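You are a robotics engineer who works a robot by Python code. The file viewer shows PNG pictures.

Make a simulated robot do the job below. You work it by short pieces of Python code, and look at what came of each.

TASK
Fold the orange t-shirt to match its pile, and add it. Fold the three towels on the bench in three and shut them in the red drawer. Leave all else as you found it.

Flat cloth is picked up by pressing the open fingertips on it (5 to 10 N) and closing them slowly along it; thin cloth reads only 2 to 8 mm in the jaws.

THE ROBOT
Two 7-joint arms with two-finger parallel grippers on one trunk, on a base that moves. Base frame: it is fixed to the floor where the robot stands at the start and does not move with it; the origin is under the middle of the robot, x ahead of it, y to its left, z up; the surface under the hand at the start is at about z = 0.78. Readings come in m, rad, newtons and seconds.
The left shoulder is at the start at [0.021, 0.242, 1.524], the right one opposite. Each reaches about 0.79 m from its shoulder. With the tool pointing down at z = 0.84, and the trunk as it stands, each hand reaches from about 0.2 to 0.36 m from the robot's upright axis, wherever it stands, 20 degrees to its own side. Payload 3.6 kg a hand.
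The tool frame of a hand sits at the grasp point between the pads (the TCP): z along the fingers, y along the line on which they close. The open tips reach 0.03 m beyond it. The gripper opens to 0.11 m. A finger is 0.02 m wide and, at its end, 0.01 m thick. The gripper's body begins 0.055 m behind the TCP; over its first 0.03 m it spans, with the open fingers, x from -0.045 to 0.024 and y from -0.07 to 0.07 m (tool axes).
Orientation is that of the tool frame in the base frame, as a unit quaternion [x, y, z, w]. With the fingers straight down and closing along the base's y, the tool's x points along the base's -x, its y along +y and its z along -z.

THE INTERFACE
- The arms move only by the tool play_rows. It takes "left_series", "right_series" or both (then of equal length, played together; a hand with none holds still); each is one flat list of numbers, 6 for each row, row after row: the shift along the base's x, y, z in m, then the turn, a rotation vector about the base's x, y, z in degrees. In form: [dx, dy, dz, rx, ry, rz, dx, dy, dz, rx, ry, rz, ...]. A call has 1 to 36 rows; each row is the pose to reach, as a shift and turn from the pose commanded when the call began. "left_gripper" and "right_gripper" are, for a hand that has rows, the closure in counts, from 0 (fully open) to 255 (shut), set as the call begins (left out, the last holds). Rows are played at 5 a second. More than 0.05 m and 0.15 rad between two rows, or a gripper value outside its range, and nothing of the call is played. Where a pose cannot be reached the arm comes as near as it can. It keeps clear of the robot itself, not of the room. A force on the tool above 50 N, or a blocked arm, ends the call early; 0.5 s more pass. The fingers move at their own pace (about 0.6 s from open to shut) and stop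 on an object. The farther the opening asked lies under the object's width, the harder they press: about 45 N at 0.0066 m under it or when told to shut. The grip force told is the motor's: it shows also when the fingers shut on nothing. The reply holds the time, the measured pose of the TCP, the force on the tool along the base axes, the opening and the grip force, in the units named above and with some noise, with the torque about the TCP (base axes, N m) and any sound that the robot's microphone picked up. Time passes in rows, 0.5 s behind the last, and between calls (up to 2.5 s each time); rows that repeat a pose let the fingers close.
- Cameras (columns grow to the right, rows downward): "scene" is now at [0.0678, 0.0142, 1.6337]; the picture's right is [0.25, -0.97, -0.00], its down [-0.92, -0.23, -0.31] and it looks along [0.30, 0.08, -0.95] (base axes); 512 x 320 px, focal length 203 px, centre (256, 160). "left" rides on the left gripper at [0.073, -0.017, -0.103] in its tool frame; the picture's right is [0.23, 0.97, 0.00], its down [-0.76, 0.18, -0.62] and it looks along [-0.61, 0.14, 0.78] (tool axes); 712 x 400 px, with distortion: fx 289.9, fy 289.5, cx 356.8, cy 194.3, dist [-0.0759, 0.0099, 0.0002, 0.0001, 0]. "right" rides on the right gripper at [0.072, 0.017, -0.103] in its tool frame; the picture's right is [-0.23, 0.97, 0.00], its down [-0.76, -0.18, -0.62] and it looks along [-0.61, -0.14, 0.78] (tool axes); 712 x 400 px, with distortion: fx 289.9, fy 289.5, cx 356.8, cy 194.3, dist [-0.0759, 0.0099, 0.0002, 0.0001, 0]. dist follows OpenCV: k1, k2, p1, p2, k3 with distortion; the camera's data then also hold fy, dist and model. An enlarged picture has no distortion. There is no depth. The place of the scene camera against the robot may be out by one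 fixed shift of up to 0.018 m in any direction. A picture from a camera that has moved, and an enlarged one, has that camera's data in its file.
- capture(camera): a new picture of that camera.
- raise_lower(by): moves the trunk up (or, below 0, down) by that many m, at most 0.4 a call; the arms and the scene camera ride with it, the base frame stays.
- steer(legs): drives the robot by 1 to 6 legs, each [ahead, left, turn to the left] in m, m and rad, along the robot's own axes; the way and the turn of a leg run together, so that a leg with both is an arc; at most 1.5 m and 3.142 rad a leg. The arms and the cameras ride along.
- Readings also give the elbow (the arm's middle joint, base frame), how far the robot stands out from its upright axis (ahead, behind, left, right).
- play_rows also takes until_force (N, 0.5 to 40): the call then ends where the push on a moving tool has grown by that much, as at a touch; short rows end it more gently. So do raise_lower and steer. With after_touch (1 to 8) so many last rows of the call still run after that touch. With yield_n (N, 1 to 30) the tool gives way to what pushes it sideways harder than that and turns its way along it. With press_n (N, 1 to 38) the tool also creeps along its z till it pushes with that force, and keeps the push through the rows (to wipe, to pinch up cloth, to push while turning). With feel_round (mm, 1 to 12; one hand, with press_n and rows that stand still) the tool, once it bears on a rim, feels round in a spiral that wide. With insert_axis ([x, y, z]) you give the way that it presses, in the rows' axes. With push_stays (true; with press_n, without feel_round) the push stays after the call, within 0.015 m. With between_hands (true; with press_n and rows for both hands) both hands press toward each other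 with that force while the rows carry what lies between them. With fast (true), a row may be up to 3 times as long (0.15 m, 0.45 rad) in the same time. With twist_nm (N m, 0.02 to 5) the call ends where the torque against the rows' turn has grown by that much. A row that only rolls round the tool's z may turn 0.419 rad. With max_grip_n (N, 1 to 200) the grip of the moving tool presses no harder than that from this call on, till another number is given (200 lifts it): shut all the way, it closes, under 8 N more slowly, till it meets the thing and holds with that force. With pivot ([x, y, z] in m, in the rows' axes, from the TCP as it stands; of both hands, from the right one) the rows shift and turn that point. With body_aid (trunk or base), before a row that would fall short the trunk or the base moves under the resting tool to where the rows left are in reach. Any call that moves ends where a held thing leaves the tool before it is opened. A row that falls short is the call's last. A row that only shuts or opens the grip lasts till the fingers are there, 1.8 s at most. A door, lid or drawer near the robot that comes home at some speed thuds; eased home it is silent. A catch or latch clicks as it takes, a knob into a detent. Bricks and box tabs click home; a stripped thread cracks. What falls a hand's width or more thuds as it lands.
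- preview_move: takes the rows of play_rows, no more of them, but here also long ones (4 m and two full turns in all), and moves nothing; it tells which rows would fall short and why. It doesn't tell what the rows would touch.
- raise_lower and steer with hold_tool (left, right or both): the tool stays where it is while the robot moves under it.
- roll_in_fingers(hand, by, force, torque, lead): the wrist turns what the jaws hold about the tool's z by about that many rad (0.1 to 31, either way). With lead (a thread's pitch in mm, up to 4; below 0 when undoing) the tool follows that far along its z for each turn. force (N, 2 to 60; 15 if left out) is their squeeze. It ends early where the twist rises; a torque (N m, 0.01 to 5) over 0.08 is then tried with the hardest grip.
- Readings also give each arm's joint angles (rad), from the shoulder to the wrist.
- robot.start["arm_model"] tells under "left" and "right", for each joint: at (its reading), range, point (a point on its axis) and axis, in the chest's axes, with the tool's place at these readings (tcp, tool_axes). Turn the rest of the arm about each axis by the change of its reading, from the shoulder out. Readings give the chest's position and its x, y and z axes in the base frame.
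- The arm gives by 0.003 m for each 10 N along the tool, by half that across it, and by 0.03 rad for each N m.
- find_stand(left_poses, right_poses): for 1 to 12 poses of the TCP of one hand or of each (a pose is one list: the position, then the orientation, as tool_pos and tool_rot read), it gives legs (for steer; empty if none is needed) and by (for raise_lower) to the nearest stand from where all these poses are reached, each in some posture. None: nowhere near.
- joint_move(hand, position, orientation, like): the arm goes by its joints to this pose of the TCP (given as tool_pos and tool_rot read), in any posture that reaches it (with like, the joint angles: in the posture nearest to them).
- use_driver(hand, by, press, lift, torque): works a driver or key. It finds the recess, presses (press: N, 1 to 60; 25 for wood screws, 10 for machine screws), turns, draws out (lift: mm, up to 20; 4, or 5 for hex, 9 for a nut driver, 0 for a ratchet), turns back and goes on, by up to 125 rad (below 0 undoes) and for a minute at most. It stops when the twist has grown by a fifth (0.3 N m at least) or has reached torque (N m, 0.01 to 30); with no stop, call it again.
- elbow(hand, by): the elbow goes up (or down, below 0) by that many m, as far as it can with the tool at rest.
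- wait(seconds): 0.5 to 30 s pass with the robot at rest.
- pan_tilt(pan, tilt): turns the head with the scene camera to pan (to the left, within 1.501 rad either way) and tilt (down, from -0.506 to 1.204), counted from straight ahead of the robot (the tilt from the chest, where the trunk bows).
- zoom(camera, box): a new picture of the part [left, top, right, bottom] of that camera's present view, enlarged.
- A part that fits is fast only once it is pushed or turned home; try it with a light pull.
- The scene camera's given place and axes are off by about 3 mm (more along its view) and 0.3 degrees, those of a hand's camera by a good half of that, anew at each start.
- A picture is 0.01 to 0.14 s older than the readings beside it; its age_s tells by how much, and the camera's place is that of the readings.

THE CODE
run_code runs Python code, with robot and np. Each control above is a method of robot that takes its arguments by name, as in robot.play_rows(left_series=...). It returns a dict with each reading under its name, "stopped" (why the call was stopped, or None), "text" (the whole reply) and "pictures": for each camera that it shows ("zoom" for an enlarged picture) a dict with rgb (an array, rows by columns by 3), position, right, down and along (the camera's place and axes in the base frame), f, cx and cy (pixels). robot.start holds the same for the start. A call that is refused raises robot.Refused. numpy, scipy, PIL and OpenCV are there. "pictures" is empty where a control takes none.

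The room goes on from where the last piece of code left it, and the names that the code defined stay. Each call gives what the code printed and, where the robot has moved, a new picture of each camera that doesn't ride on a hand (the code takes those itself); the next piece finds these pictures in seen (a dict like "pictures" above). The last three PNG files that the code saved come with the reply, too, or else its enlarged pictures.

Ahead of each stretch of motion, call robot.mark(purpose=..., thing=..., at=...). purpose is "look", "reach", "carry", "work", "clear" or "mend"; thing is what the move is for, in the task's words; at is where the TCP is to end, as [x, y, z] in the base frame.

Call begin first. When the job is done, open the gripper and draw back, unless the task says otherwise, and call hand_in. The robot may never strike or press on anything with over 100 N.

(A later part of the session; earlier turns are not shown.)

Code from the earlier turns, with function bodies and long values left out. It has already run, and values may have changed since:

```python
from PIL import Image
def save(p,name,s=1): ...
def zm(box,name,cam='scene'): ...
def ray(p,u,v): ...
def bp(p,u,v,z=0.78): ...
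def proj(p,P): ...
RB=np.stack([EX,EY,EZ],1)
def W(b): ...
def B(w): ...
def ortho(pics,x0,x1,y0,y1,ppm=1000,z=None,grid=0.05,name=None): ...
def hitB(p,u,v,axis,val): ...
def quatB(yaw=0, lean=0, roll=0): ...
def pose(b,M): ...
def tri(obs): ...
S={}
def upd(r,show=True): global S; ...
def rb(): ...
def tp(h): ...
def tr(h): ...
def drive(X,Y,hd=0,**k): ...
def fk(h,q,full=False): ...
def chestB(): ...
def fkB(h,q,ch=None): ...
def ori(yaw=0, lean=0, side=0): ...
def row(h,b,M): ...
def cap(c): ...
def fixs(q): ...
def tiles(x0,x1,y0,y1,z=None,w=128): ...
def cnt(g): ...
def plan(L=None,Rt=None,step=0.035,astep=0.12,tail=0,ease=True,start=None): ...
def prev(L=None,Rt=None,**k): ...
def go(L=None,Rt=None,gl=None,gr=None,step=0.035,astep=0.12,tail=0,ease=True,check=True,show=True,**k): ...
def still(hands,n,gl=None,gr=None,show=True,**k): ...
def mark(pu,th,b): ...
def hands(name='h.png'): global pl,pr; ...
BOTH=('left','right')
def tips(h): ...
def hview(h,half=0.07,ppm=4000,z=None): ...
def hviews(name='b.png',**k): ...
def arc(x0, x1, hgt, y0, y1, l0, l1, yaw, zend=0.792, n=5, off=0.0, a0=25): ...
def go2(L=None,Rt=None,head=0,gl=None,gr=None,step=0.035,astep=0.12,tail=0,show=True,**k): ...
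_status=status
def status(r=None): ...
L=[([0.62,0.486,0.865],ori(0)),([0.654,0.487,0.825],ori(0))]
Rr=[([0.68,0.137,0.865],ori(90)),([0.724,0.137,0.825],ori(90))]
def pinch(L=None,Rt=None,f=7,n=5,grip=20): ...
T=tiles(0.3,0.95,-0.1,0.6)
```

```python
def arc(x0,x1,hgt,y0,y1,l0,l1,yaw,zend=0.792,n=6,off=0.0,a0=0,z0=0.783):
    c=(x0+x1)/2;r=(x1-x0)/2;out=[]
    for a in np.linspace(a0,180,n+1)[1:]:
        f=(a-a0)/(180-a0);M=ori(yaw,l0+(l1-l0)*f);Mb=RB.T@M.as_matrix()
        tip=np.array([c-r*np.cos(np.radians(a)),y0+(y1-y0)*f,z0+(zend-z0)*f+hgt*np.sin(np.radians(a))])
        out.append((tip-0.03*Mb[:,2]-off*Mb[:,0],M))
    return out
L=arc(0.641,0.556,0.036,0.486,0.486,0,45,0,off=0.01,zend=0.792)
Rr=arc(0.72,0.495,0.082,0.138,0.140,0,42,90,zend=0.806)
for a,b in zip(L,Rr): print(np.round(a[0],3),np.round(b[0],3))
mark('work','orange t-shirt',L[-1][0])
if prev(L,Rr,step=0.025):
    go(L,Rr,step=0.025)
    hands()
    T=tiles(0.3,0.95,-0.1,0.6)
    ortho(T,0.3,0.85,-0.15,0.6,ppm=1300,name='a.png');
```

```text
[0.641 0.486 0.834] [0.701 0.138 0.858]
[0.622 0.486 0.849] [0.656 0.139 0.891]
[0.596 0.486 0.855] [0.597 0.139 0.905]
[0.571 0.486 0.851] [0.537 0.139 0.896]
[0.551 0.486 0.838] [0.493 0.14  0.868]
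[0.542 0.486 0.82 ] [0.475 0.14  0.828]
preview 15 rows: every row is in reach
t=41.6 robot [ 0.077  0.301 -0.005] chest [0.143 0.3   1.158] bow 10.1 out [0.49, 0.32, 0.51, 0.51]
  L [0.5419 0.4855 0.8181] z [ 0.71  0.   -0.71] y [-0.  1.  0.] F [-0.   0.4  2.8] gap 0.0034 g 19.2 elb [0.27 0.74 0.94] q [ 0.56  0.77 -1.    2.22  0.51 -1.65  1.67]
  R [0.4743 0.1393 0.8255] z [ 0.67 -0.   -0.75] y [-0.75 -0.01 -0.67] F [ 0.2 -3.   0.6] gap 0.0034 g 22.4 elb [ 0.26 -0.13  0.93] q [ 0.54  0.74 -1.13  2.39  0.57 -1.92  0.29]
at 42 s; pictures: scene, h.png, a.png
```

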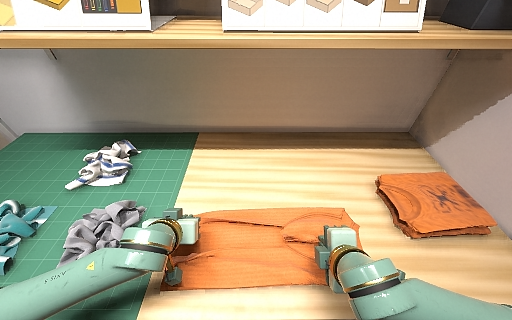

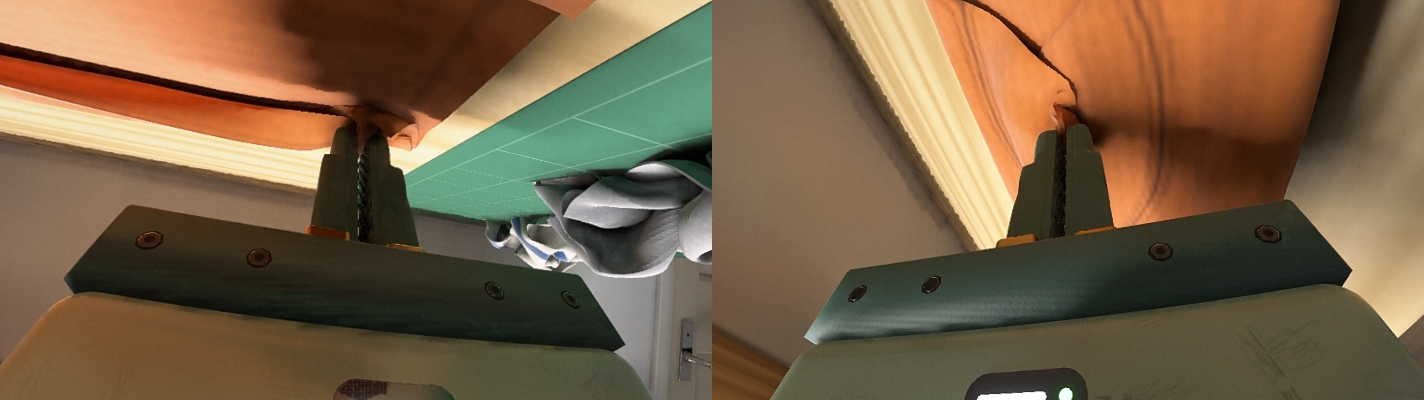

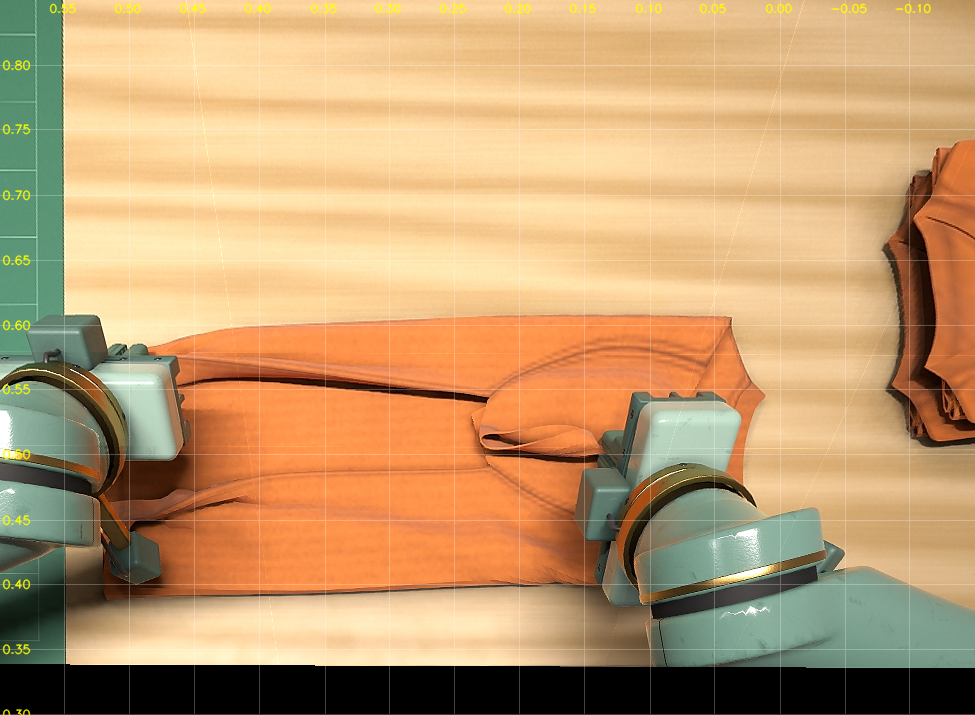

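```python
mark('work','orange t-shirt',tp('left')+[-0.012,0,0.002])
go([(tp('left')+[-0.012,0,0.004],None)],[(tp('right')+[-0.014,0,0.004],None)],show=False)
mark('clear','orange t-shirt',[0.46,0.44,0.91])
go2([([0.495,0.483,0.85],ori(0,38)),([0.46,0.44,0.91],ori(0,10))],[([0.43,0.138,0.865],ori(90,35)),([0.48,0.06,0.92],ori(115,10))],head=2,gl=0.03,gr=0.03)
hands()
T=tiles(0.3,0.95,-0.1,0.6)
ortho(T,0.3,0.85,-0.15,0.6,ppm=1300,name='a.png');
```

```text
Traceback (most recent call last):
  File "code22", line 5, in <module>
    go2([([0.495,0.483,0.85],ori(0,38)),([0.46,0.44,0.91],ori(0,10))],[([0.43,0.138,0.865],ori(90,35)),([0.48,0.06,0.92],ori(115,10))],head=2,gl=0.03,gr=0.03)
    ~~~^^^^^^^^^^^^^^^^^^^^^^^^^^^^^^^^^^^^^^^^^^^^^^^^^^^^^^^^^^^^^^^^^^^^^^^^^^^^^^^^^^^^^^^^^^^^^^^^^^^^^^^^^^^^^^^^^^^^^^^^^^^^^^^^^^^^^^^^^^^^^^^^^^^^^^^
  File "code18", line 5, in go2
    if 'every row is in reach' not in t: raise RuntimeError(t)
                                         ^^^^^^^^^^^^^^^^^^^^^
RuntimeError: right hand would fall short: row 2, 3, 4, 5, 6, 7 (row 2: joint 4 at its end (1 is at the shoulder); short by 0.026 m and 0.07 rad; another posture of the arm reaches the last pose; with body_aid the robot looks for a place from which the rows are in reach)
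at 42 s; pictures: scene
```

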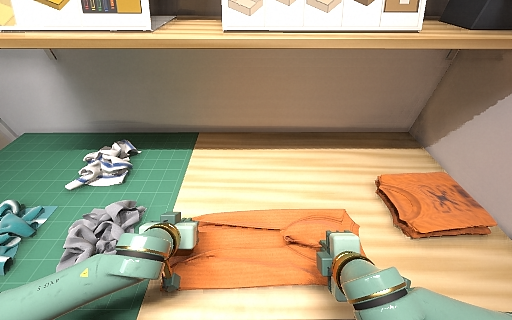

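```python
mark('clear','orange t-shirt',[0.49,0.47,0.86])
go2([([0.51,0.484,0.842],ori(0,36)),([0.49,0.47,0.86],ori(0,15))],[([0.455,0.138,0.852],ori(90,30)),([0.47,0.10,0.87],ori(105,10))],head=2,gl=0.03,gr=0.03)
upd(robot.raise_lower(by=0.09))
hands()
T=tiles(0.3,0.95,-0.1,0.6)
ortho(T,0.3,0.85,-0.15,0.6,ppm=1300,name='a.png');
```

```text
t=44.8 robot [ 0.077  0.301 -0.005] chest [0.143 0.3   1.158] bow 10.1 out [0.44, 0.32, 0.49, 0.52]
  L [0.4899 0.4703 0.8599] z [ 0.26 -0.   -0.97] y [ 0.  1. -0.] F [0.  0.2 0. ] gap 0.0304 g 0.0 elb [0.32 0.72 0.95] q [ 0.76  0.68 -0.89  2.27  1.59 -2.36  2.01]
  R [0.4698 0.1001 0.8706] z [ 0.17  0.   -0.98] y [-0.95 -0.25 -0.17] F [ 0.5 -0.7  0.3] gap 0.0304 g 0.0 elb [ 0.31 -0.14  0.97] q [ 0.77  0.77 -0.84  2.32  1.77 -2.39  0.21]
t=46.5 robot [ 0.077  0.301 -0.005] chest [0.116 0.3   1.247] bow 5.7 out [0.44, 0.32, 0.51, 0.54]
  L [0.4906 0.4699 0.949 ] z [ 0.26  0.   -0.97] y [0. 1. 0.] F [0.2 0.1 0.1] gap 0.0304 g 0.0 elb [0.34 0.74 1.12] q [ 1.07  0.78 -1.29  2.17  1.53 -1.96  1.93]
  R [0.4703 0.1003 0.9591] z [ 0.17 -0.   -0.98] y [-0.95 -0.25 -0.17] F [-0.2 -0.9 -0.2] gap 0.0304 g 0.0 elb [ 0.32 -0.17  1.14] q [ 1.11  0.88 -1.29  2.22  1.66 -1.94  0.06]
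at 46 s; pictures: scene, h.png, a.png
```

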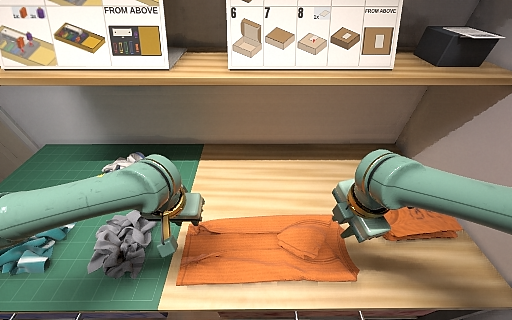

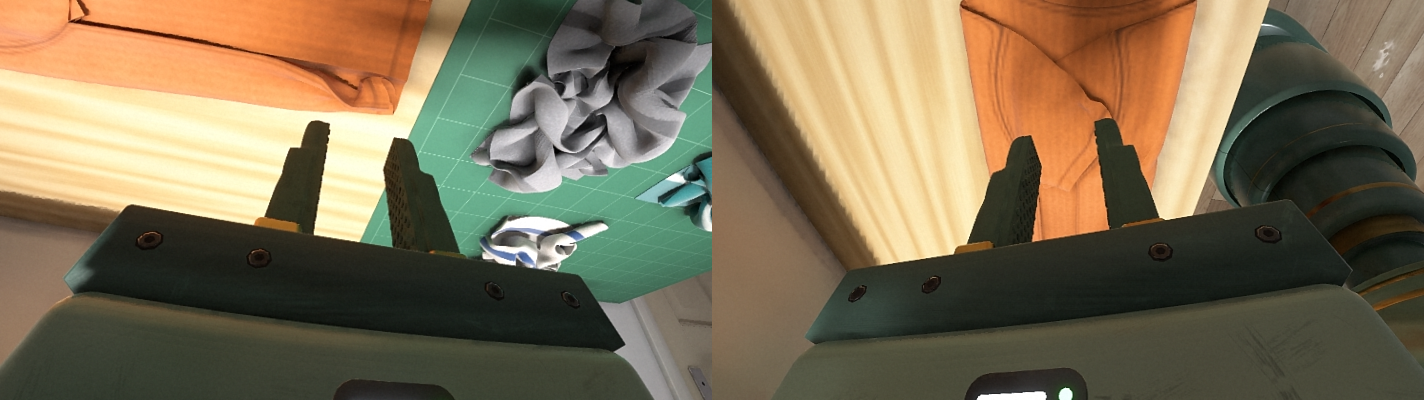

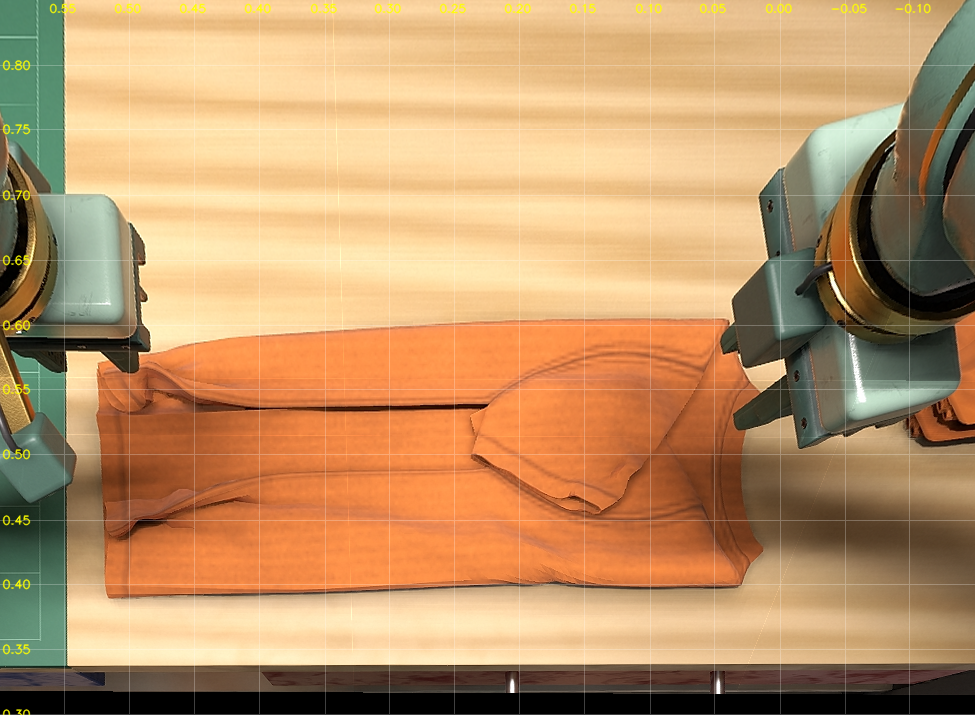

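```python
def pv(L=None,Rt=None,sh=(0,0,0)):
    o={}
    for h,w in(('left',L),('right',Rt)):
        if w is not None: o[h+'_series']=[float(x) for b,M in w for x in row(h,np.array(b)-np.array(sh),M)]
    try: return robot.preview_move(**o)['text']
    except robot.Refused as e: return 'REF '+str(e)
def arcY(y0,y1,hgt,x0,x1,s0,s1,yaw,lean=0,zend=0.80,n=6,z0=0.785,l1=None):
    c=(y0+y1)/2;r=(y1-y0)/2;out=[]
    for a in np.linspace(0,180,n+1)[1:]:
        f=a/180;M=ori(yaw,lean if l1 is None else lean+(l1-lean)*f,s0+(s1-s0)*f**1.5);Mb=RB.T@M.as_matrix()
        tip=np.array([x0+(x1-x0)*f,c-r*np.cos(np.radians(a)),z0+(zend-z0)*f+hgt*np.sin(np.radians(a))])
        out.append((tip-0.03*Mb[:,2],M))
    return out
print(np.round(RB.T@ori(0,0,-30).as_matrix(),2))
for ll in (0,15):
  for dy in (0,-0.06,-0.12):
    for se in (0,-35):
        L=[([0.42,0.25,0.92],ori(0,ll)),([0.412,0.053,0.86],ori(0,ll)),([0.412,0.053,0.814],ori(0,ll))]+arcY(0.053,0.455,0.16,0.412,0.405,0,se,0,ll)
        Rr=[([0.56,0.06,0.93],ori(150)),([0.582,0.053,0.86],ori(180)),([0.582,0.053,0.814],ori(180))]+arcY(0.053,0.455,0.16,0.582,0.575,0,se,180)
        print(ll,dy,se,pv(L,Rr,(0,dy,0)))
```

```text
[[-1.   -0.   -0.  ]
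 [-0.    0.87 -0.5 ]
 [ 0.   -0.5  -0.87]]
0 0 0 left hand would fall short: row 2, 3, 4 (row 2: joint 2 at its end (1 is at the shoulder); short by 0.054 m and 0.0 rad; another posture of the arm reaches the last pose; with body_aid the robot looks for a place from which the rows are in reach)
right hand would fall short: row 9 (row 9: joint 2 at its end (1 is at the shoulder); short by 0.081 m and 0.0 rad; the last pose is in reach with the trunk moved by -0.2 m; with body_aid the robot looks for a place from which the rows are in reach)
0 0 -35 left hand would fall short: row 2, 3, 4 (row 2: joint 2 at its end (1 is at the shoulder); short by 0.054 m and 0.0 rad; another posture of the arm reaches the last pose; with body_aid the robot looks for a place from which the rows are in reach)
right hand would fall short: row 8, 9 (row 8: joint 2 at its end (1 is at the shoulder); short by 0.088 m and 0.122 rad; no clear posture reaches the last pose from here; it does with the base 0.0 m ahead and 0.1 to the left and the trunk moved by -0.3; with body_aid the robot looks for a place from which the rows are in reach)
0 -0.06 0 right hand would fall short: row 8, 9 (row 8: joint 2 at its end (1 is at the shoulder); short by 0.065 m and 0.0 rad; no clear posture reaches the last pose from here; it does with the base 0.0 m ahead and 0.1 to the left and the trunk moved by -0.15; with body_aid the robot looks for a place from which the rows are in reach)
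0 -0.06 -35 right hand would fall short: row 7, 8, 9 (row 7: joint 2 at its end (1 is at the shoulder); short by 0.041 m and 0.035 rad; no clear posture reaches the last pose from here; it does with the base 0.0 m ahead and 0.2 to the left and the trunk moved by -0.15; with body_aid the robot looks for a place from which the rows are in reach)
0 -0.12 0 right hand would fall short: row 7, 8, 9 (row 7: joint 2 at its end (1 is at the shoulder); short by 0.036 m and 0.0 rad; no clear posture reaches the last pose from here; it does with the base 0.0 m ahead and 0.1 to the left and the trunk moved by -0.3; with body_aid the robot looks for a place from which the rows are in reach)
0 -0.12 -35 right hand would fall short: row 7, 8, 9 (row 7: joint 2 at its end (1 is at the shoulder); short by 0.091 m and 0.105 rad; no clear posture reaches the last pose from here; it does with the base 0.0 m ahead and 0.3 to the left and the trunk moved by -0.15; with body_aid the robot looks for a place from which the rows are in reach)
15 0 0 left hand would fall short: row 2, 3, 4 (row 2: joint 2 at its end (1 is at the shoulder); short by 0.049 m and 0.0 rad; another posture of the arm reaches the last pose; with body_aid the robot looks for a place from which the rows are in reach)
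right hand would fall short: row 9 (row 9: joint 2 at its end (1 is at the shoulder); short by 0.081 m and 0.0 rad; the last pose is in reach with the trunk moved by -0.2 m; with body_aid the robot looks for a place from which the rows are in reach)
15 0 -35 left hand would fall short: row 2, 3, 4 (row 2: joint 2 at its end (1 is at the shoulder); short by 0.049 m and 0.0 rad; another posture of the arm reaches the last pose; with body_aid the robot looks for a place from which the rows are in reach)
right hand would fall short: row 8, 9 (row 8: joint 2 at its end (1 is at the shoulder); short by 0.088 m and 0.122 rad; no clear posture reaches the last pose from here; it does with the base 0.0 m ahead and 0.1 to the left and the trunk moved by -0.3; with body_aid the robot looks for a place from which the rows are in reach)
15 -0.06 0 right hand would fall short: row 8, 9 (row 8: joint 2 at its end (1 is at the shoulder); short by 0.065 m and 0.0 rad; no clear posture reaches the last pose from here; it does with the base 0.0 m ahead and 0.1 to the left and the trunk moved by -0.15; with body_aid the robot looks for a place from which the rows are in reach)
15 -0.06 -35 right hand would fall short: row 7, 8, 9 (row 7: joint 2 at its end (1 is at the shoulder); short by 0.041 m and 0.035 rad; no clear posture reaches the last pose from here; it does with the base 0.0 m ahead and 0.2 to the left and the trunk moved by -0.15; with body_aid the robot looks for a place from which the rows are in reach)
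15 -0.12 0 right hand would fall short: row 7, 8, 9 (row 7: joint 2 at its end (1 is at the shoulder); short by 0.036 m and 0.0 rad; no clear posture reaches the last pose from here; it does with the base 0.0 m ahead and 0.1 to the left and the trunk moved by -0.3; with body_aid the robot looks for a place from which the rows are in reach)
15 -0.12 -35 right hand would fall short: row 7, 8, 9 (row 7: joint 2 at its end (1 is at the shoulder); short by 0.091 m and 0.105 rad; no clear posture reaches the last pose from here; it does with the base 0.0 m ahead and 0.3 to the left and the trunk moved by -0.15; with body_aid the robot looks for a place from which the rows are in reach)
at 46 s; pictures: scene
```

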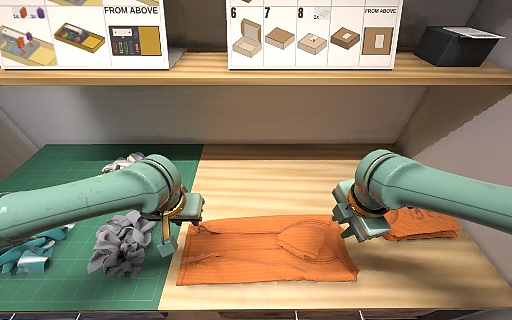

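```python
def tipw(tip,M): return (np.array(tip)-0.03*(RB.T@M.as_matrix())[:,2],M)
for dy in(-0.06,-0.09):
 for D in (0.277,):
  for se in (-25,-35,-45):
    def half(x,x1,yaw,ll):
        a=[([x,0.053,0.86],ori(yaw,ll)),([x,0.053,0.814],ori(yaw,ll)),tipw([x,0.113,0.90],ori(yaw,ll,0))]
        b=[tipw([x1,0.43-D,0.86],ori(yaw,ll,se*.6)),tipw([x1,0.455-D,0.805],ori(yaw,ll,se)),tipw([x1,0.51-D,0.85],ori(yaw,ll,se)),([x1,0.49-D,0.88],ori(yaw,ll,0)),([x1,0.49-D,0.82],ori(yaw,ll,0))]
        return a+b
    L=[([0.42,0.25,0.92],ori(0))]+half(0.412,0.405,0,0)
    Rr=[([0.56,0.06,0.93],ori(150))]+half(0.582,0.575,180,0)
    print(dy,D,se,pv(L,Rr,(0,dy,0)))
```

```text
-0.06 0.277 -25 every row is in reach
-0.06 0.277 -35 right hand would fall short: row 7 (row 7: joint 2 at its end (1 is at the shoulder); short by 0.025 m and 0.0 rad; another posture of the arm reaches the last pose; with body_aid the robot looks for a place from which the rows are in reach)
-0.06 0.277 -45 right hand would fall short: row 6, 7, 8 (row 6: joint 2 at its end (1 is at the shoulder); short by 0.015 m and 0.07 rad; another posture of the arm reaches the last pose; with body_aid the robot looks for a place from which the rows are in reach)
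-0.09 0.277 -25 every row is in reach
-0.09 0.277 -35 right hand would fall short: row 6, 7, 8 (row 6: joint 2 at its end (1 is at the shoulder); short by 0.009 m and 0.035 rad; another posture of the arm reaches the last pose; with body_aid the robot looks for a place from which the rows are in reach)
-0.09 0.277 -45 right hand would fall short: row 6, 7, 8 (row 6: joint 2 at its end (1 is at the shoulder); short by 0.03 m and 0.14 rad; another posture of the arm reaches the last pose; with body_aid the robot looks for a place from which the rows are in reach)
at 46 s; pictures: scene
```

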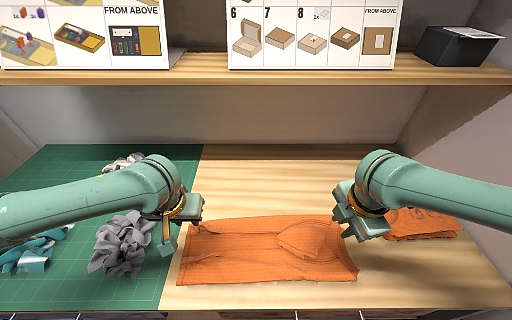

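```python
mark('reach','orange t-shirt',[0.412,0.053,0.815])
go([([0.43,0.28,0.915],ori(0,4)),([0.412,0.115,0.85],ori(0))],[([0.55,0.11,0.91],ori(150,3)),([0.582,0.115,0.85],ori(180))])
drive(0.077,0.24,0)
hviews(z=0.785)
```

```text
t=49.8 robot [ 0.077  0.301 -0.005] chest [0.116 0.3   1.247] bow 5.7 out [0.6, 0.32, 0.31, 0.45]
  L [0.4113 0.1155 0.8512] z [ 0.01  0.   -1.  ] y [0. 1. 0.] F [0.1 0.4 0. ] gap 0.0304 g 0.0 elb [0.35 0.4  1.07] q [ 0.99 -0.38 -1.51  1.07  1.45 -1.86  2.04]
  R [0.5813 0.1148 0.8507] z [-0.  0. -1.] y [-0. -1. -0.] F [0.1 0.  0.1] gap 0.0304 g 0.0 elb [ 0.37 -0.07  1.08] q [ 1.02  0.52 -1.22  1.41  1.58 -1.79 -1.78]
t=51.9 robot [0.082 0.24  0.   ] chest [0.117 0.239 1.248] bow 5.7 out [0.6, 0.32, 0.31, 0.45]
  L [0.4127 0.0561 0.8505] z [ 0.01  0.   -1.  ] y [-0.  1.  0.] F [ 0.1 -0.6 -0.3] gap 0.0304 g 0.0 elb [0.37 0.34 1.09] q [ 1.09 -0.38 -1.65  1.07  1.56 -1.74  2.05]
  R [0.5831 0.0565 0.8502] z [-0.  0. -1.] y [ 0. -1. -0.] F [ 0.5 -0.1  0.2] gap 0.0304 g 0.0 elb [ 0.37 -0.13  1.08] q [ 1.02  0.52 -1.22  1.41  1.58 -1.79 -1.78]
at 52 s; pictures: scene, b.png
```

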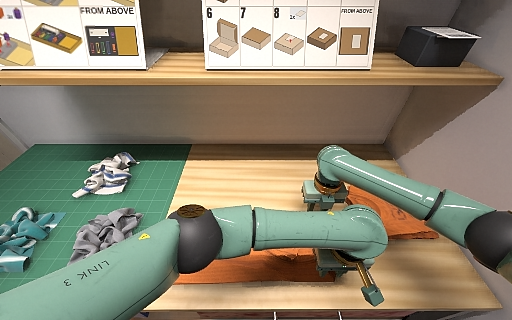

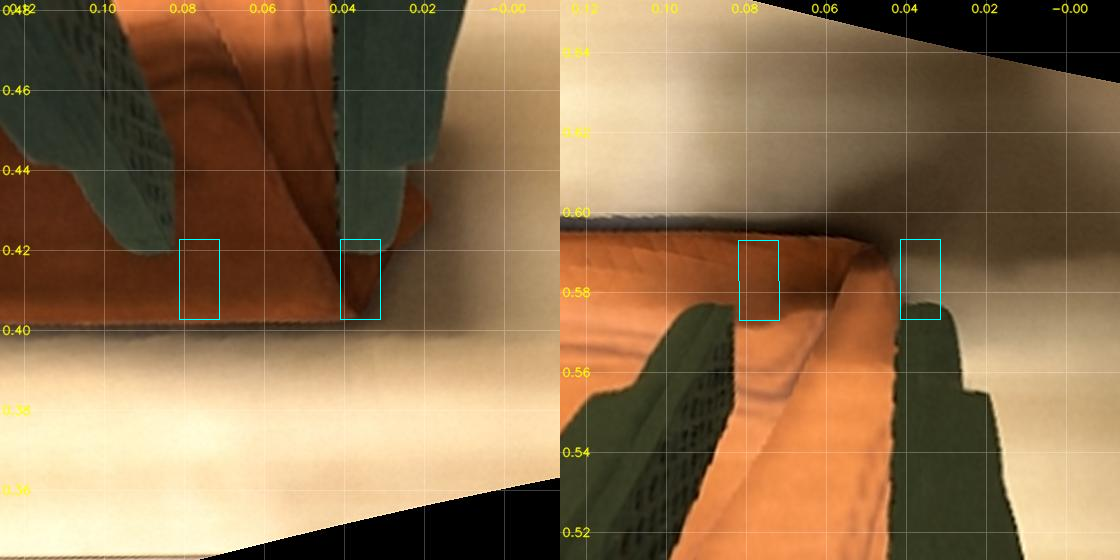

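```python
pinch([([0.413,0.058,0.818],ori(0))],[([0.579,0.066,0.818],ori(180))],n=6)
hands()
```

```text
pressed [(array([0.4125, 0.0591, 0.8154]), [-0.4, 0.9, 6.7]), (array([0.5783, 0.0674, 0.8147]), [0.4, -1.5, 6.0])]
t=57.0 robot [0.082 0.24  0.   ] chest [0.116 0.241 1.247] bow 5.6 out [0.6, 0.32, 0.31, 0.44]
  L [0.4132 0.0593 0.8154] z [-0. -0. -1.] y [ 0.  1. -0.] F [0.4 0.4 6.6] gap 0.004 g 20.3 elb [0.35 0.33 1.08] q [ 1.03 -0.41 -1.67  0.95  1.48 -1.64  1.94]
  R [0.5786 0.0683 0.8146] z [ 0. -0. -1.] y [ 0. -1.  0.] F [-0.7  1.2  6.1] gap 0.0025 g 19.5 elb [ 0.36 -0.12  1.06] q [ 0.97  0.47 -1.23  1.33  1.49 -1.7  -1.83]
at 57 s; pictures: scene, h.png
```

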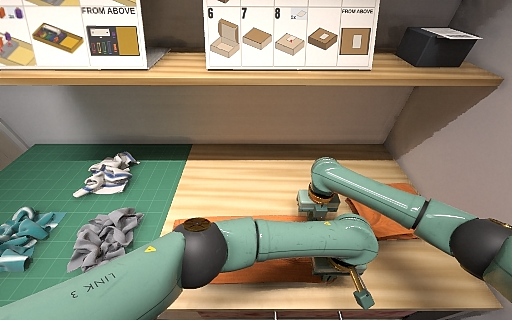

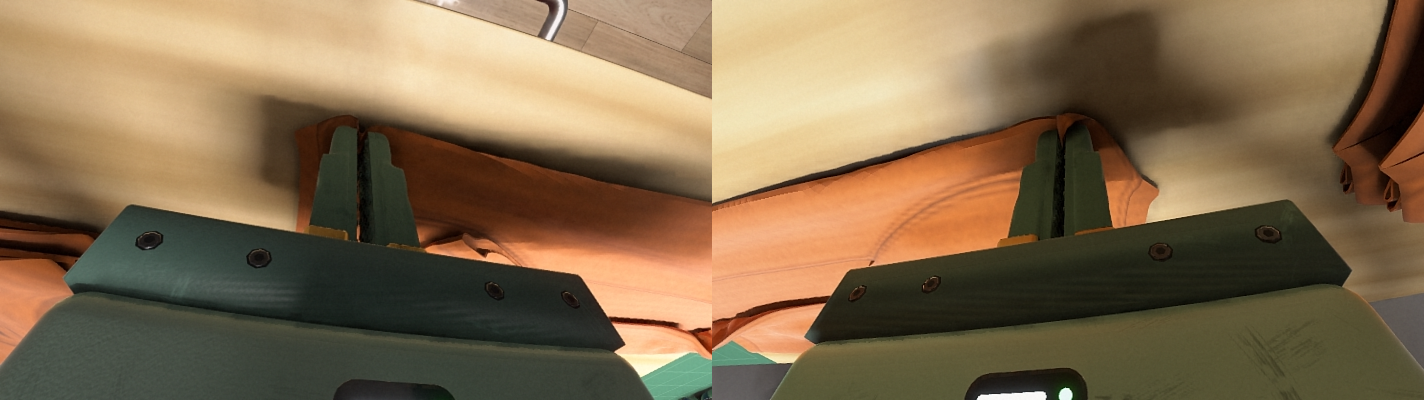

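```python
def gz(name='a.png',box=[250,70,470,194]):
    Image.fromarray(np.hstack([robot.zoom(camera=h,box=box)['pictures']['zoom']['rgb'] for h in BOTH])).save(name)
gz()
hviews(z=0.785)
```

```text
at 57 s; pictures: a.png, b.png
```

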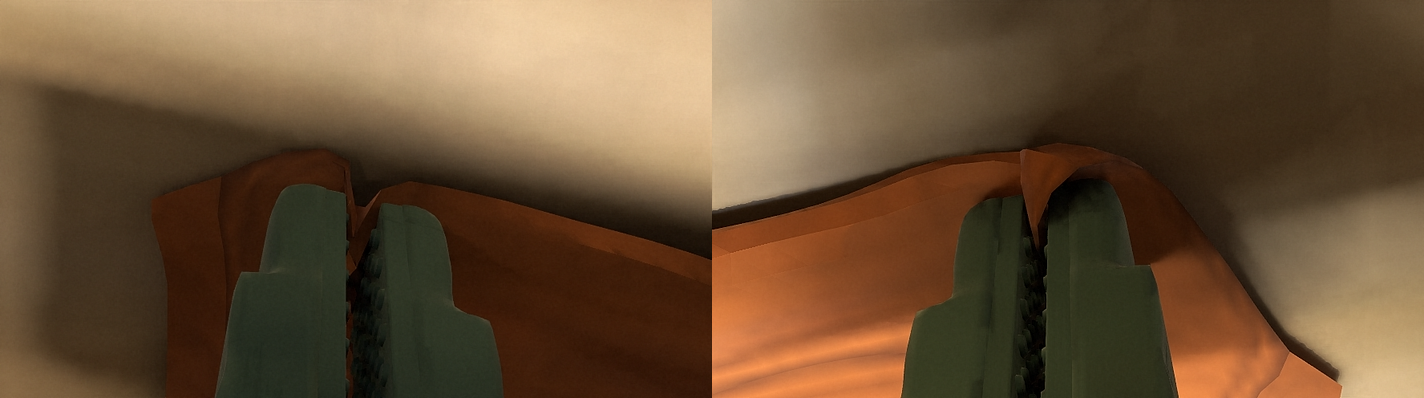

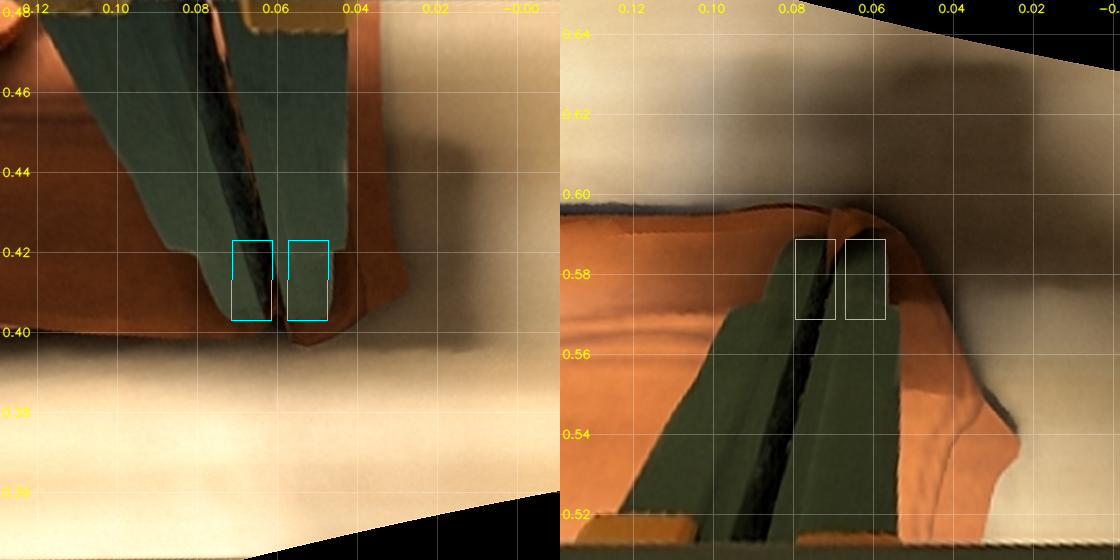

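```python
mark('work','orange t-shirt',[0.41,0.47,0.83])
go([([0.413,0.068,0.85],ori(0)),([0.412,0.095,0.915],ori(0))],[([0.579,0.076,0.85],ori(180)),([0.581,0.103,0.915],ori(180))],step=0.025)
hands()
z=robot.zoom(camera='scene',box=[160,170,400,320])['pictures']['zoom'];save(z,'a.png',2)
```

```text
t=59.4 robot [0.082 0.24  0.   ] chest [0.117 0.241 1.247] bow 5.7 out [0.6, 0.32, 0.31, 0.43]
  L [0.4113 0.0942 0.9128] z [ 0. -0. -1.] y [-0.01  1.   -0.  ] F [ 1.4  0.3 -0.3] gap 0.004 g 19.5 elb [0.4  0.38 1.12] q [ 1.22 -0.23 -1.6   1.4   1.74 -1.9   2.26]
  R [0.5811 0.1017 0.9115] z [ 0.   -0.01 -1.  ] y [-0.   -1.    0.01] F [-0.6 -0.1  0.1] gap 0.0025 g 18.7 elb [ 0.39 -0.12  1.11] q [ 1.14  0.47 -1.24  1.5   1.74 -1.96 -1.55]
at 59 s; pictures: scene, h.png, a.png
```

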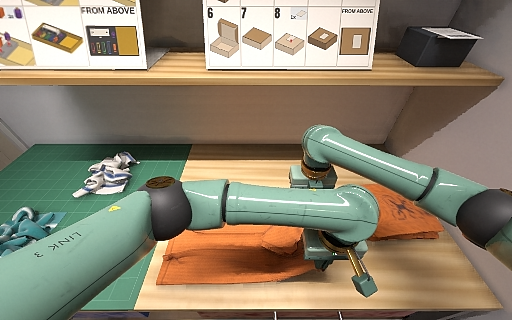

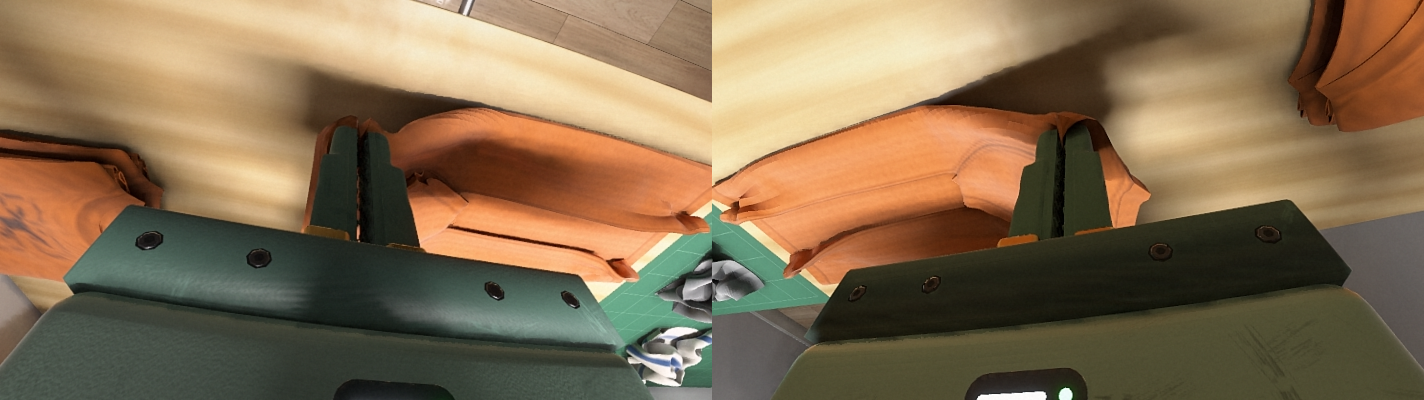

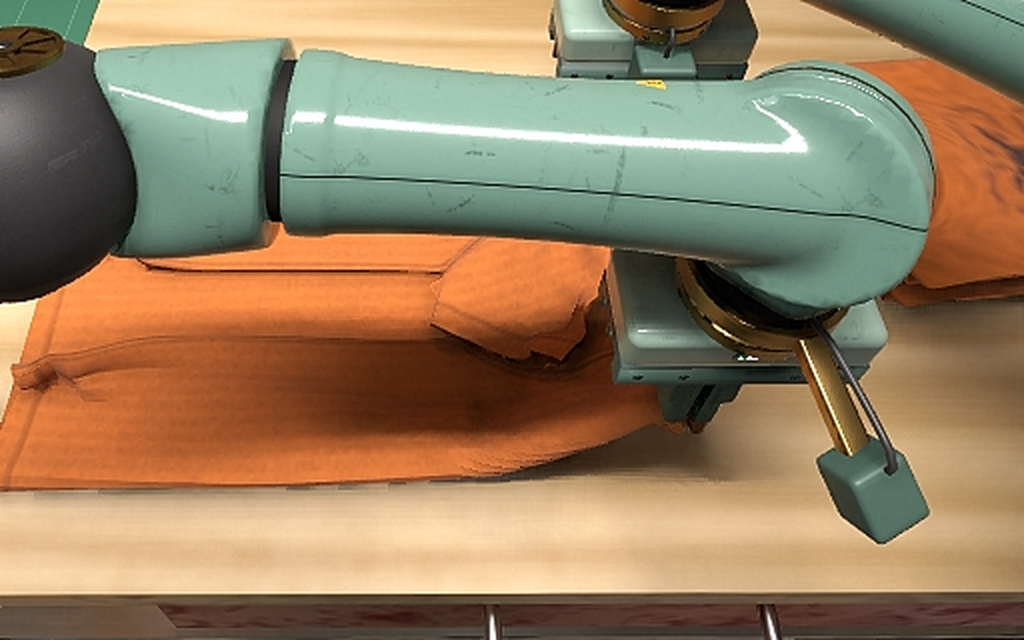

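```python
drive(0.080,0.535,0)
hands()
T=tiles(0.3,0.75,0.1,0.6)
ortho(T,0.3,0.75,0.05,0.65,ppm=1500,name='a.png');
```

```text
t=61.8 robot [0.077 0.536 0.   ] chest [0.115 0.535 1.247] bow 5.7 out [0.6, 0.32, 0.31, 0.43]
  L [0.4101 0.3882 0.9128] z [ 0. -0. -1.] y [-0.01  1.   -0.  ] F [1.  0.4 0.2] gap 0.004 g 19.6 elb [0.4  0.68 1.12] q [ 1.22 -0.23 -1.6   1.4   1.74 -1.9   2.26]
  R [0.5799 0.395  0.9118] z [ 0. -0. -1.] y [-0. -1.  0.] F [-0.7 -0.1  0.1] gap 0.0025 g 19.1 elb [0.39 0.18 1.11] q [ 1.14  0.47 -1.24  1.5   1.74 -1.96 -1.56]
at 62 s; pictures: scene, h.png, a.png
```

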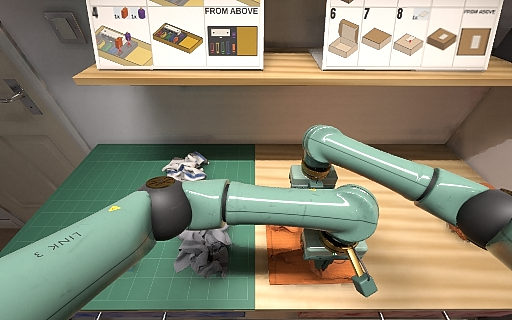

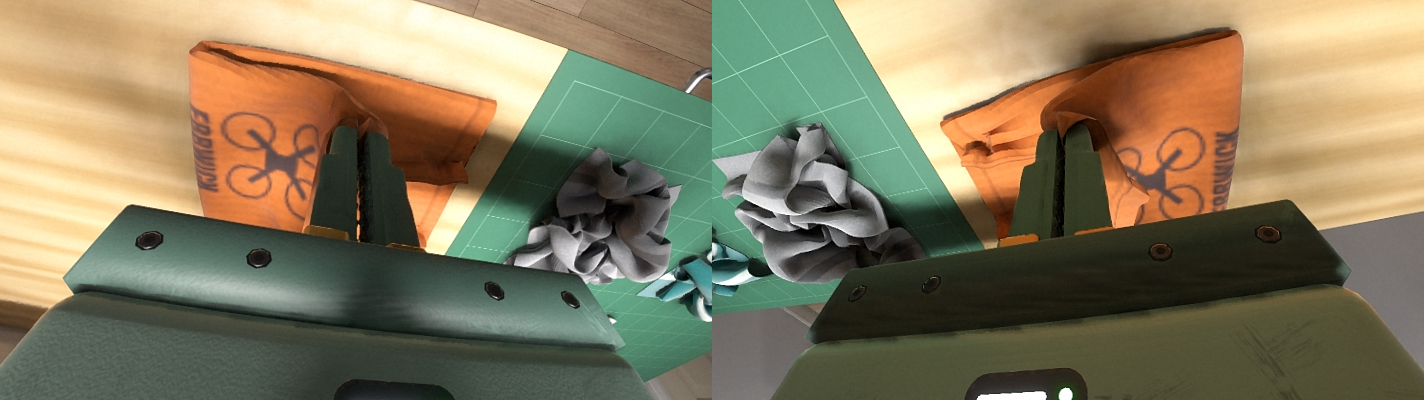

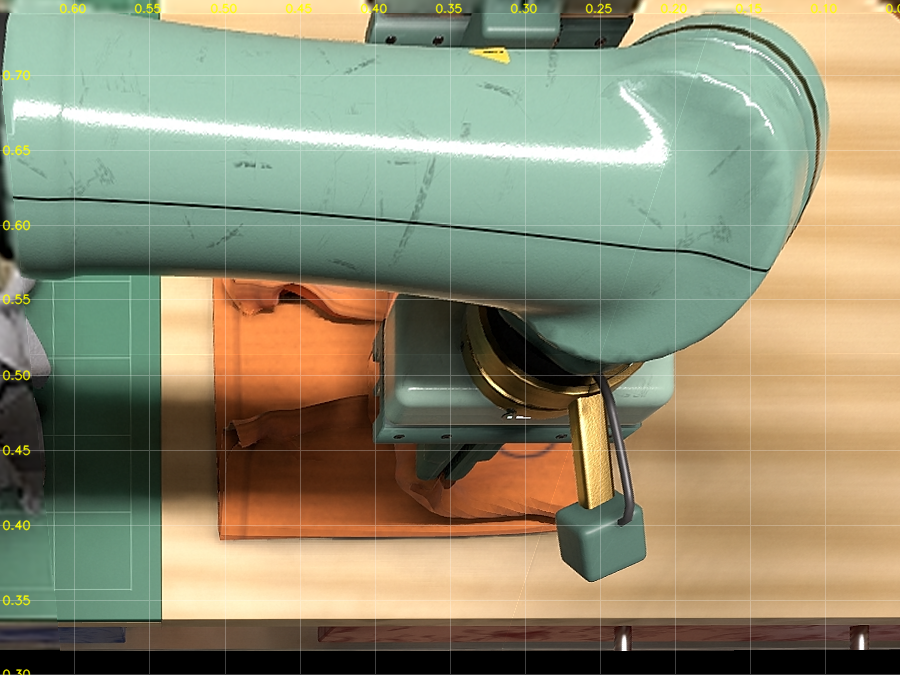

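```python
def two(x0,x1,y0,y1,z=0.785,ppm=1700,name='a.png',grid=0.02):
    ims=[]
    for h in BOTH:
        ortho(cap(h),x0,x1,y0,y1,ppm=ppm,z=z,grid=grid,name='tmp.jpg');ims.append(np.array(Image.open('tmp.jpg')))
    Image.fromarray(np.hstack(ims)).save(name)
two(0.34,0.66,0.18,0.58,z=0.788,grid=0.05)
```

```text
at 62 s; pictures: a.png
```

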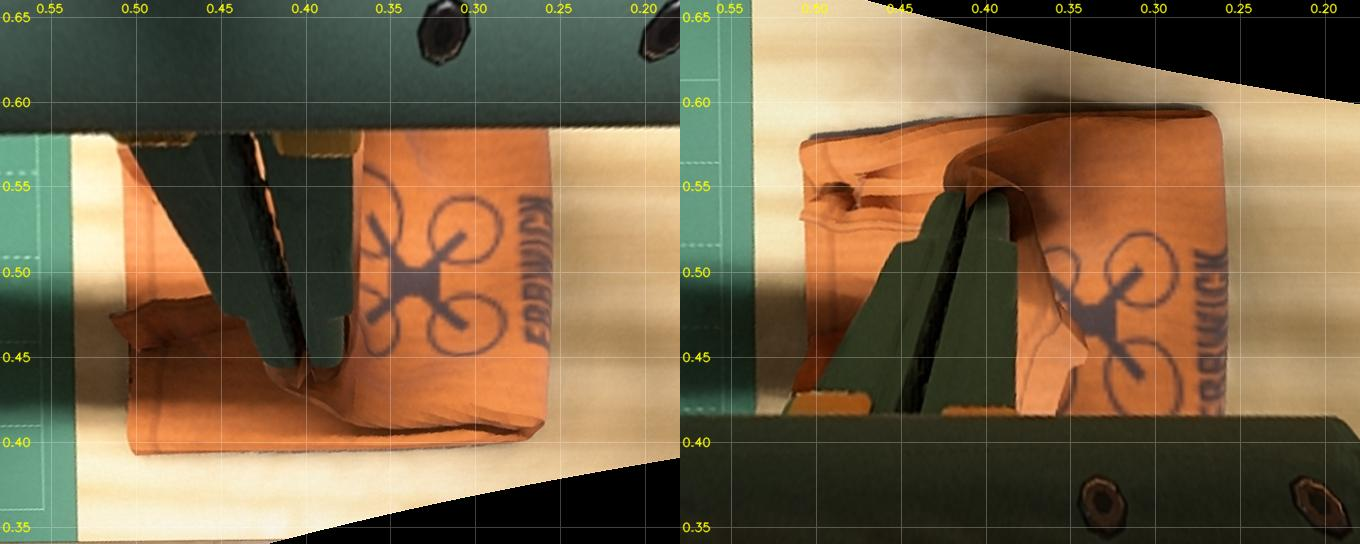

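```python
for se in(-40,-50,-58):
  for dy in (0,0.04,0.08,0.12):
    def half(x,yaw,ye):
        return [tipw([x,ye-0.025,0.85],ori(yaw,0,se*.6)),tipw([x,ye,0.808],ori(yaw,0,se)),tipw([x,ye+0.05,0.83],ori(yaw,0,se))]
    t=pv(half(0.407,0,0.458),half(0.575,180,0.452),(0,dy,0))
    print(se,dy,t[:170])
```

```text
-40 0 right hand would fall short: row 3 (row 3: joint 2 at its end (1 is at the shoulder); short by 0.028 m and 0.0 rad; the last pose is in reach with the trunk moved by -0.1
-40 0.04 every row is in reach
-40 0.08 every row is in reach
-40 0.12 every row is in reach
-50 0 right hand would fall short: row 2, 3 (row 2: joint 2 at its end (1 is at the shoulder); short by 0.014 m and 0.087 rad; the last pose is in reach with the trunk moved by
-50 0.04 right hand would fall short: row 3 (row 3: joint 2 at its end (1 is at the shoulder); short by 0.048 m and 0.0 rad; the last pose is in reach with the trunk moved by -0.1
-50 0.08 every row is in reach
-50 0.12 every row is in reach
-58 0 right hand would fall short: row 2, 3 (row 2: joint 2 at its end (1 is at the shoulder); short by 0.027 m and 0.175 rad; the last pose is in reach with the trunk moved by
-58 0.04 right hand would fall short: row 2, 3 (row 2: the arm is stretched; short by 0.014 m and 0.087 rad; the last pose is in reach with the trunk moved by -0.15 m; with body_a
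-58 0.08 right hand would fall short: row 3 (row 3: joint 2 at its end (1 is at the shoulder); short by 0.046 m and 0.017 rad; the last pose is in reach with the trunk moved by -0
-58 0.12 every row is in reach
at 62 s; pictures: scene
```

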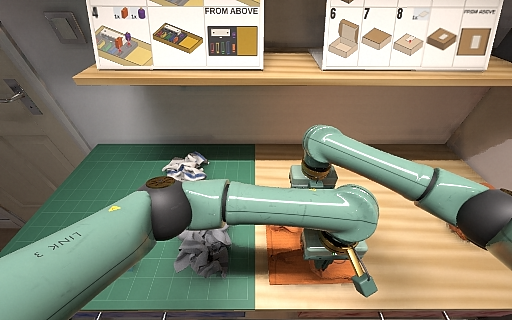

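```python
go([tipw([0.408,0.43,0.848],ori(0,0,-32))],[tipw([0.577,0.427,0.848],ori(180,0,-32))],step=0.025,show=False)
drive(0.078,0.645,0,hold_tool='both')
go([tipw([0.407,0.459,0.808],ori(0,0,-55))],[tipw([0.575,0.453,0.808],ori(180,0,-55))],step=0.025)
hands()
T=tiles(0.3,0.75,0.1,0.6)
ortho(T,0.3,0.75,0.05,0.65,ppm=1500,z=0.79,name='a.png');
```

```text
t=67.3 robot [ 0.077  0.651 -0.003] chest [0.116 0.645 1.247] bow 5.7 out [0.6, 0.32, 0.3, 0.39]
  L [0.4074 0.4467 0.8734] z [-0.   -0.53 -0.85] y [ 0.    0.85 -0.53] F [ 0.7 -0.4  0.5] gap 0.0037 g 19.4 elb [0.36 0.83 1.03] q [ 0.9  -0.08 -1.45  1.48  1.2  -1.28  1.83]
  R [0.5756 0.4441 0.8729] z [-0.   -0.53 -0.85] y [-0.   -0.85  0.53] F [0.7 0.4 0. ] gap 0.0025 g 18.6 elb [0.41 0.32 1.11] q [ 1.22  0.35 -1.56  1.33  1.72 -2.28 -1.29]
t=68.9 robot [ 0.077  0.651 -0.003] chest [0.116 0.646 1.247] bow 5.7 out [0.6, 0.32, 0.33, 0.3]
  L [0.4068 0.4839 0.8255] z [ 0.   -0.82 -0.57] y [ 0.    0.57 -0.82] F [ 0.9 -0.1  0.7] gap 0.0037 g 18.8 elb [0.32 0.91 0.99] q [ 0.69  0.16 -1.41  1.49  1.2  -0.65  1.22]
  R [0.5752 0.4781 0.8257] z [ 0.   -0.82 -0.57] y [-0.   -0.57  0.82] F [1.3 0.2 0.5] gap 0.0025 g 18.7 elb [0.39 0.46 1.08] q [ 1.11 -0.09 -1.74  0.68  1.6  -2.37 -1.31]
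at 69 s; pictures: scene, h.png, a.png
```

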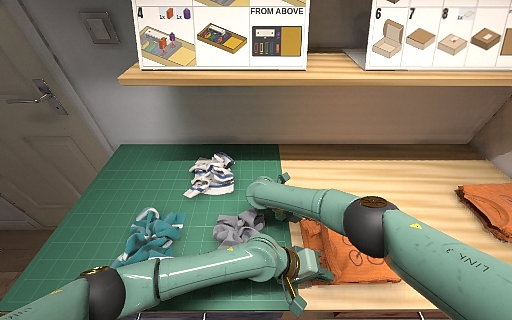

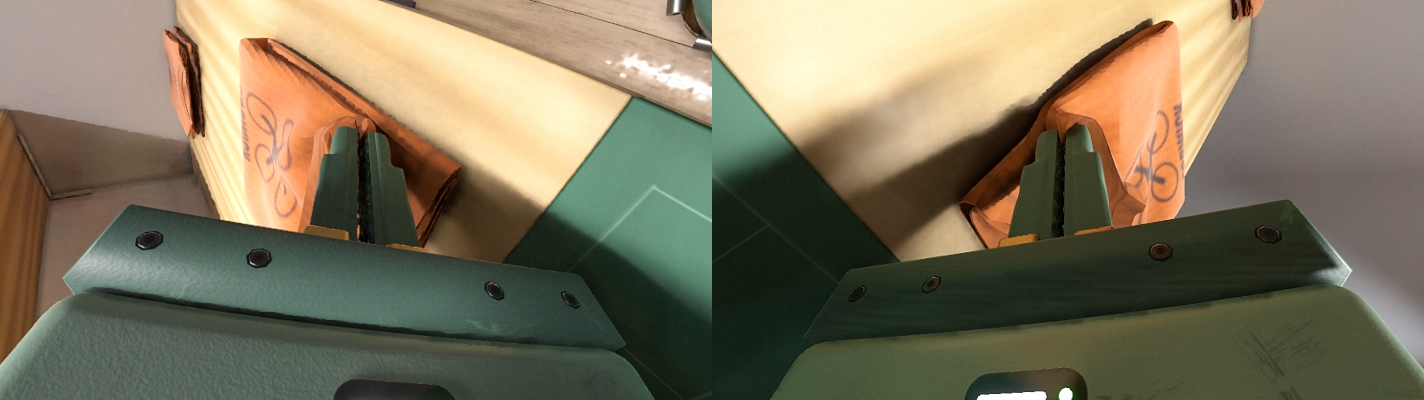

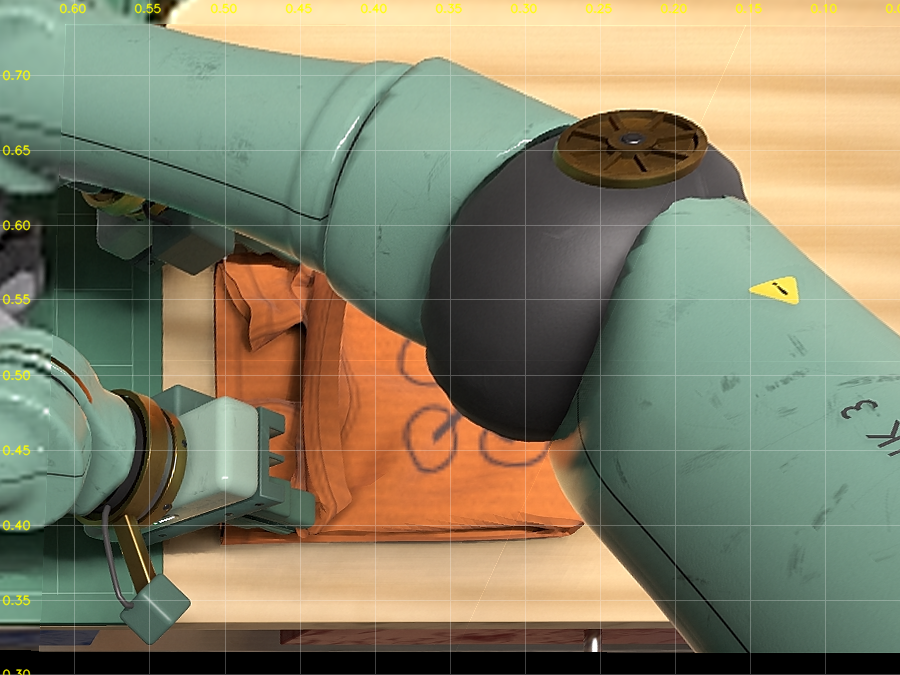

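```python
mark('clear','orange t-shirt',[0.407,0.52,0.885])
go2([([0.407,0.525,0.845],ori(0,0,-53)),([0.407,0.53,0.885],ori(0,0,-25))],[([0.575,0.52,0.845],ori(180,0,-53)),([0.575,0.525,0.885],ori(180,0,-25))],head=2,gl=0.016,gr=0.016,step=0.03)
hands()
T=tiles(0.3,0.75,0.1,0.6)
ortho(T,0.3,0.75,0.05,0.65,ppm=1500,z=0.79,name='a.png');
two(0.34,0.66,0.18,0.58,z=0.792,grid=0.05,name='b.png')
```

```text
t=76.0 robot [ 0.077  0.651 -0.003] chest [0.116 0.645 1.247] bow 5.7 out [0.6, 0.32, 0.31, 0.35]
  L [0.4072 0.5297 0.8845] z [ 0.   -0.43 -0.91] y [-0.01  0.91 -0.43] F [ 0.1  0.2 -0.2] gap 0.0158 g 0.1 elb [0.38 0.9  1.05] q [ 0.98  0.13 -1.48  1.75  1.32 -1.46  1.98]
  R [0.575  0.5241 0.885 ] z [ 0.   -0.42 -0.91] y [ 0.   -0.91  0.42] F [ 0.9  0.5 -0.1] gap 0.0164 g 0.0 elb [0.41 0.37 1.11] q [ 1.2   0.2  -1.46  1.27  1.75 -2.3  -1.25]
at 76 s; pictures: scene, h.png, a.png, b.png
```

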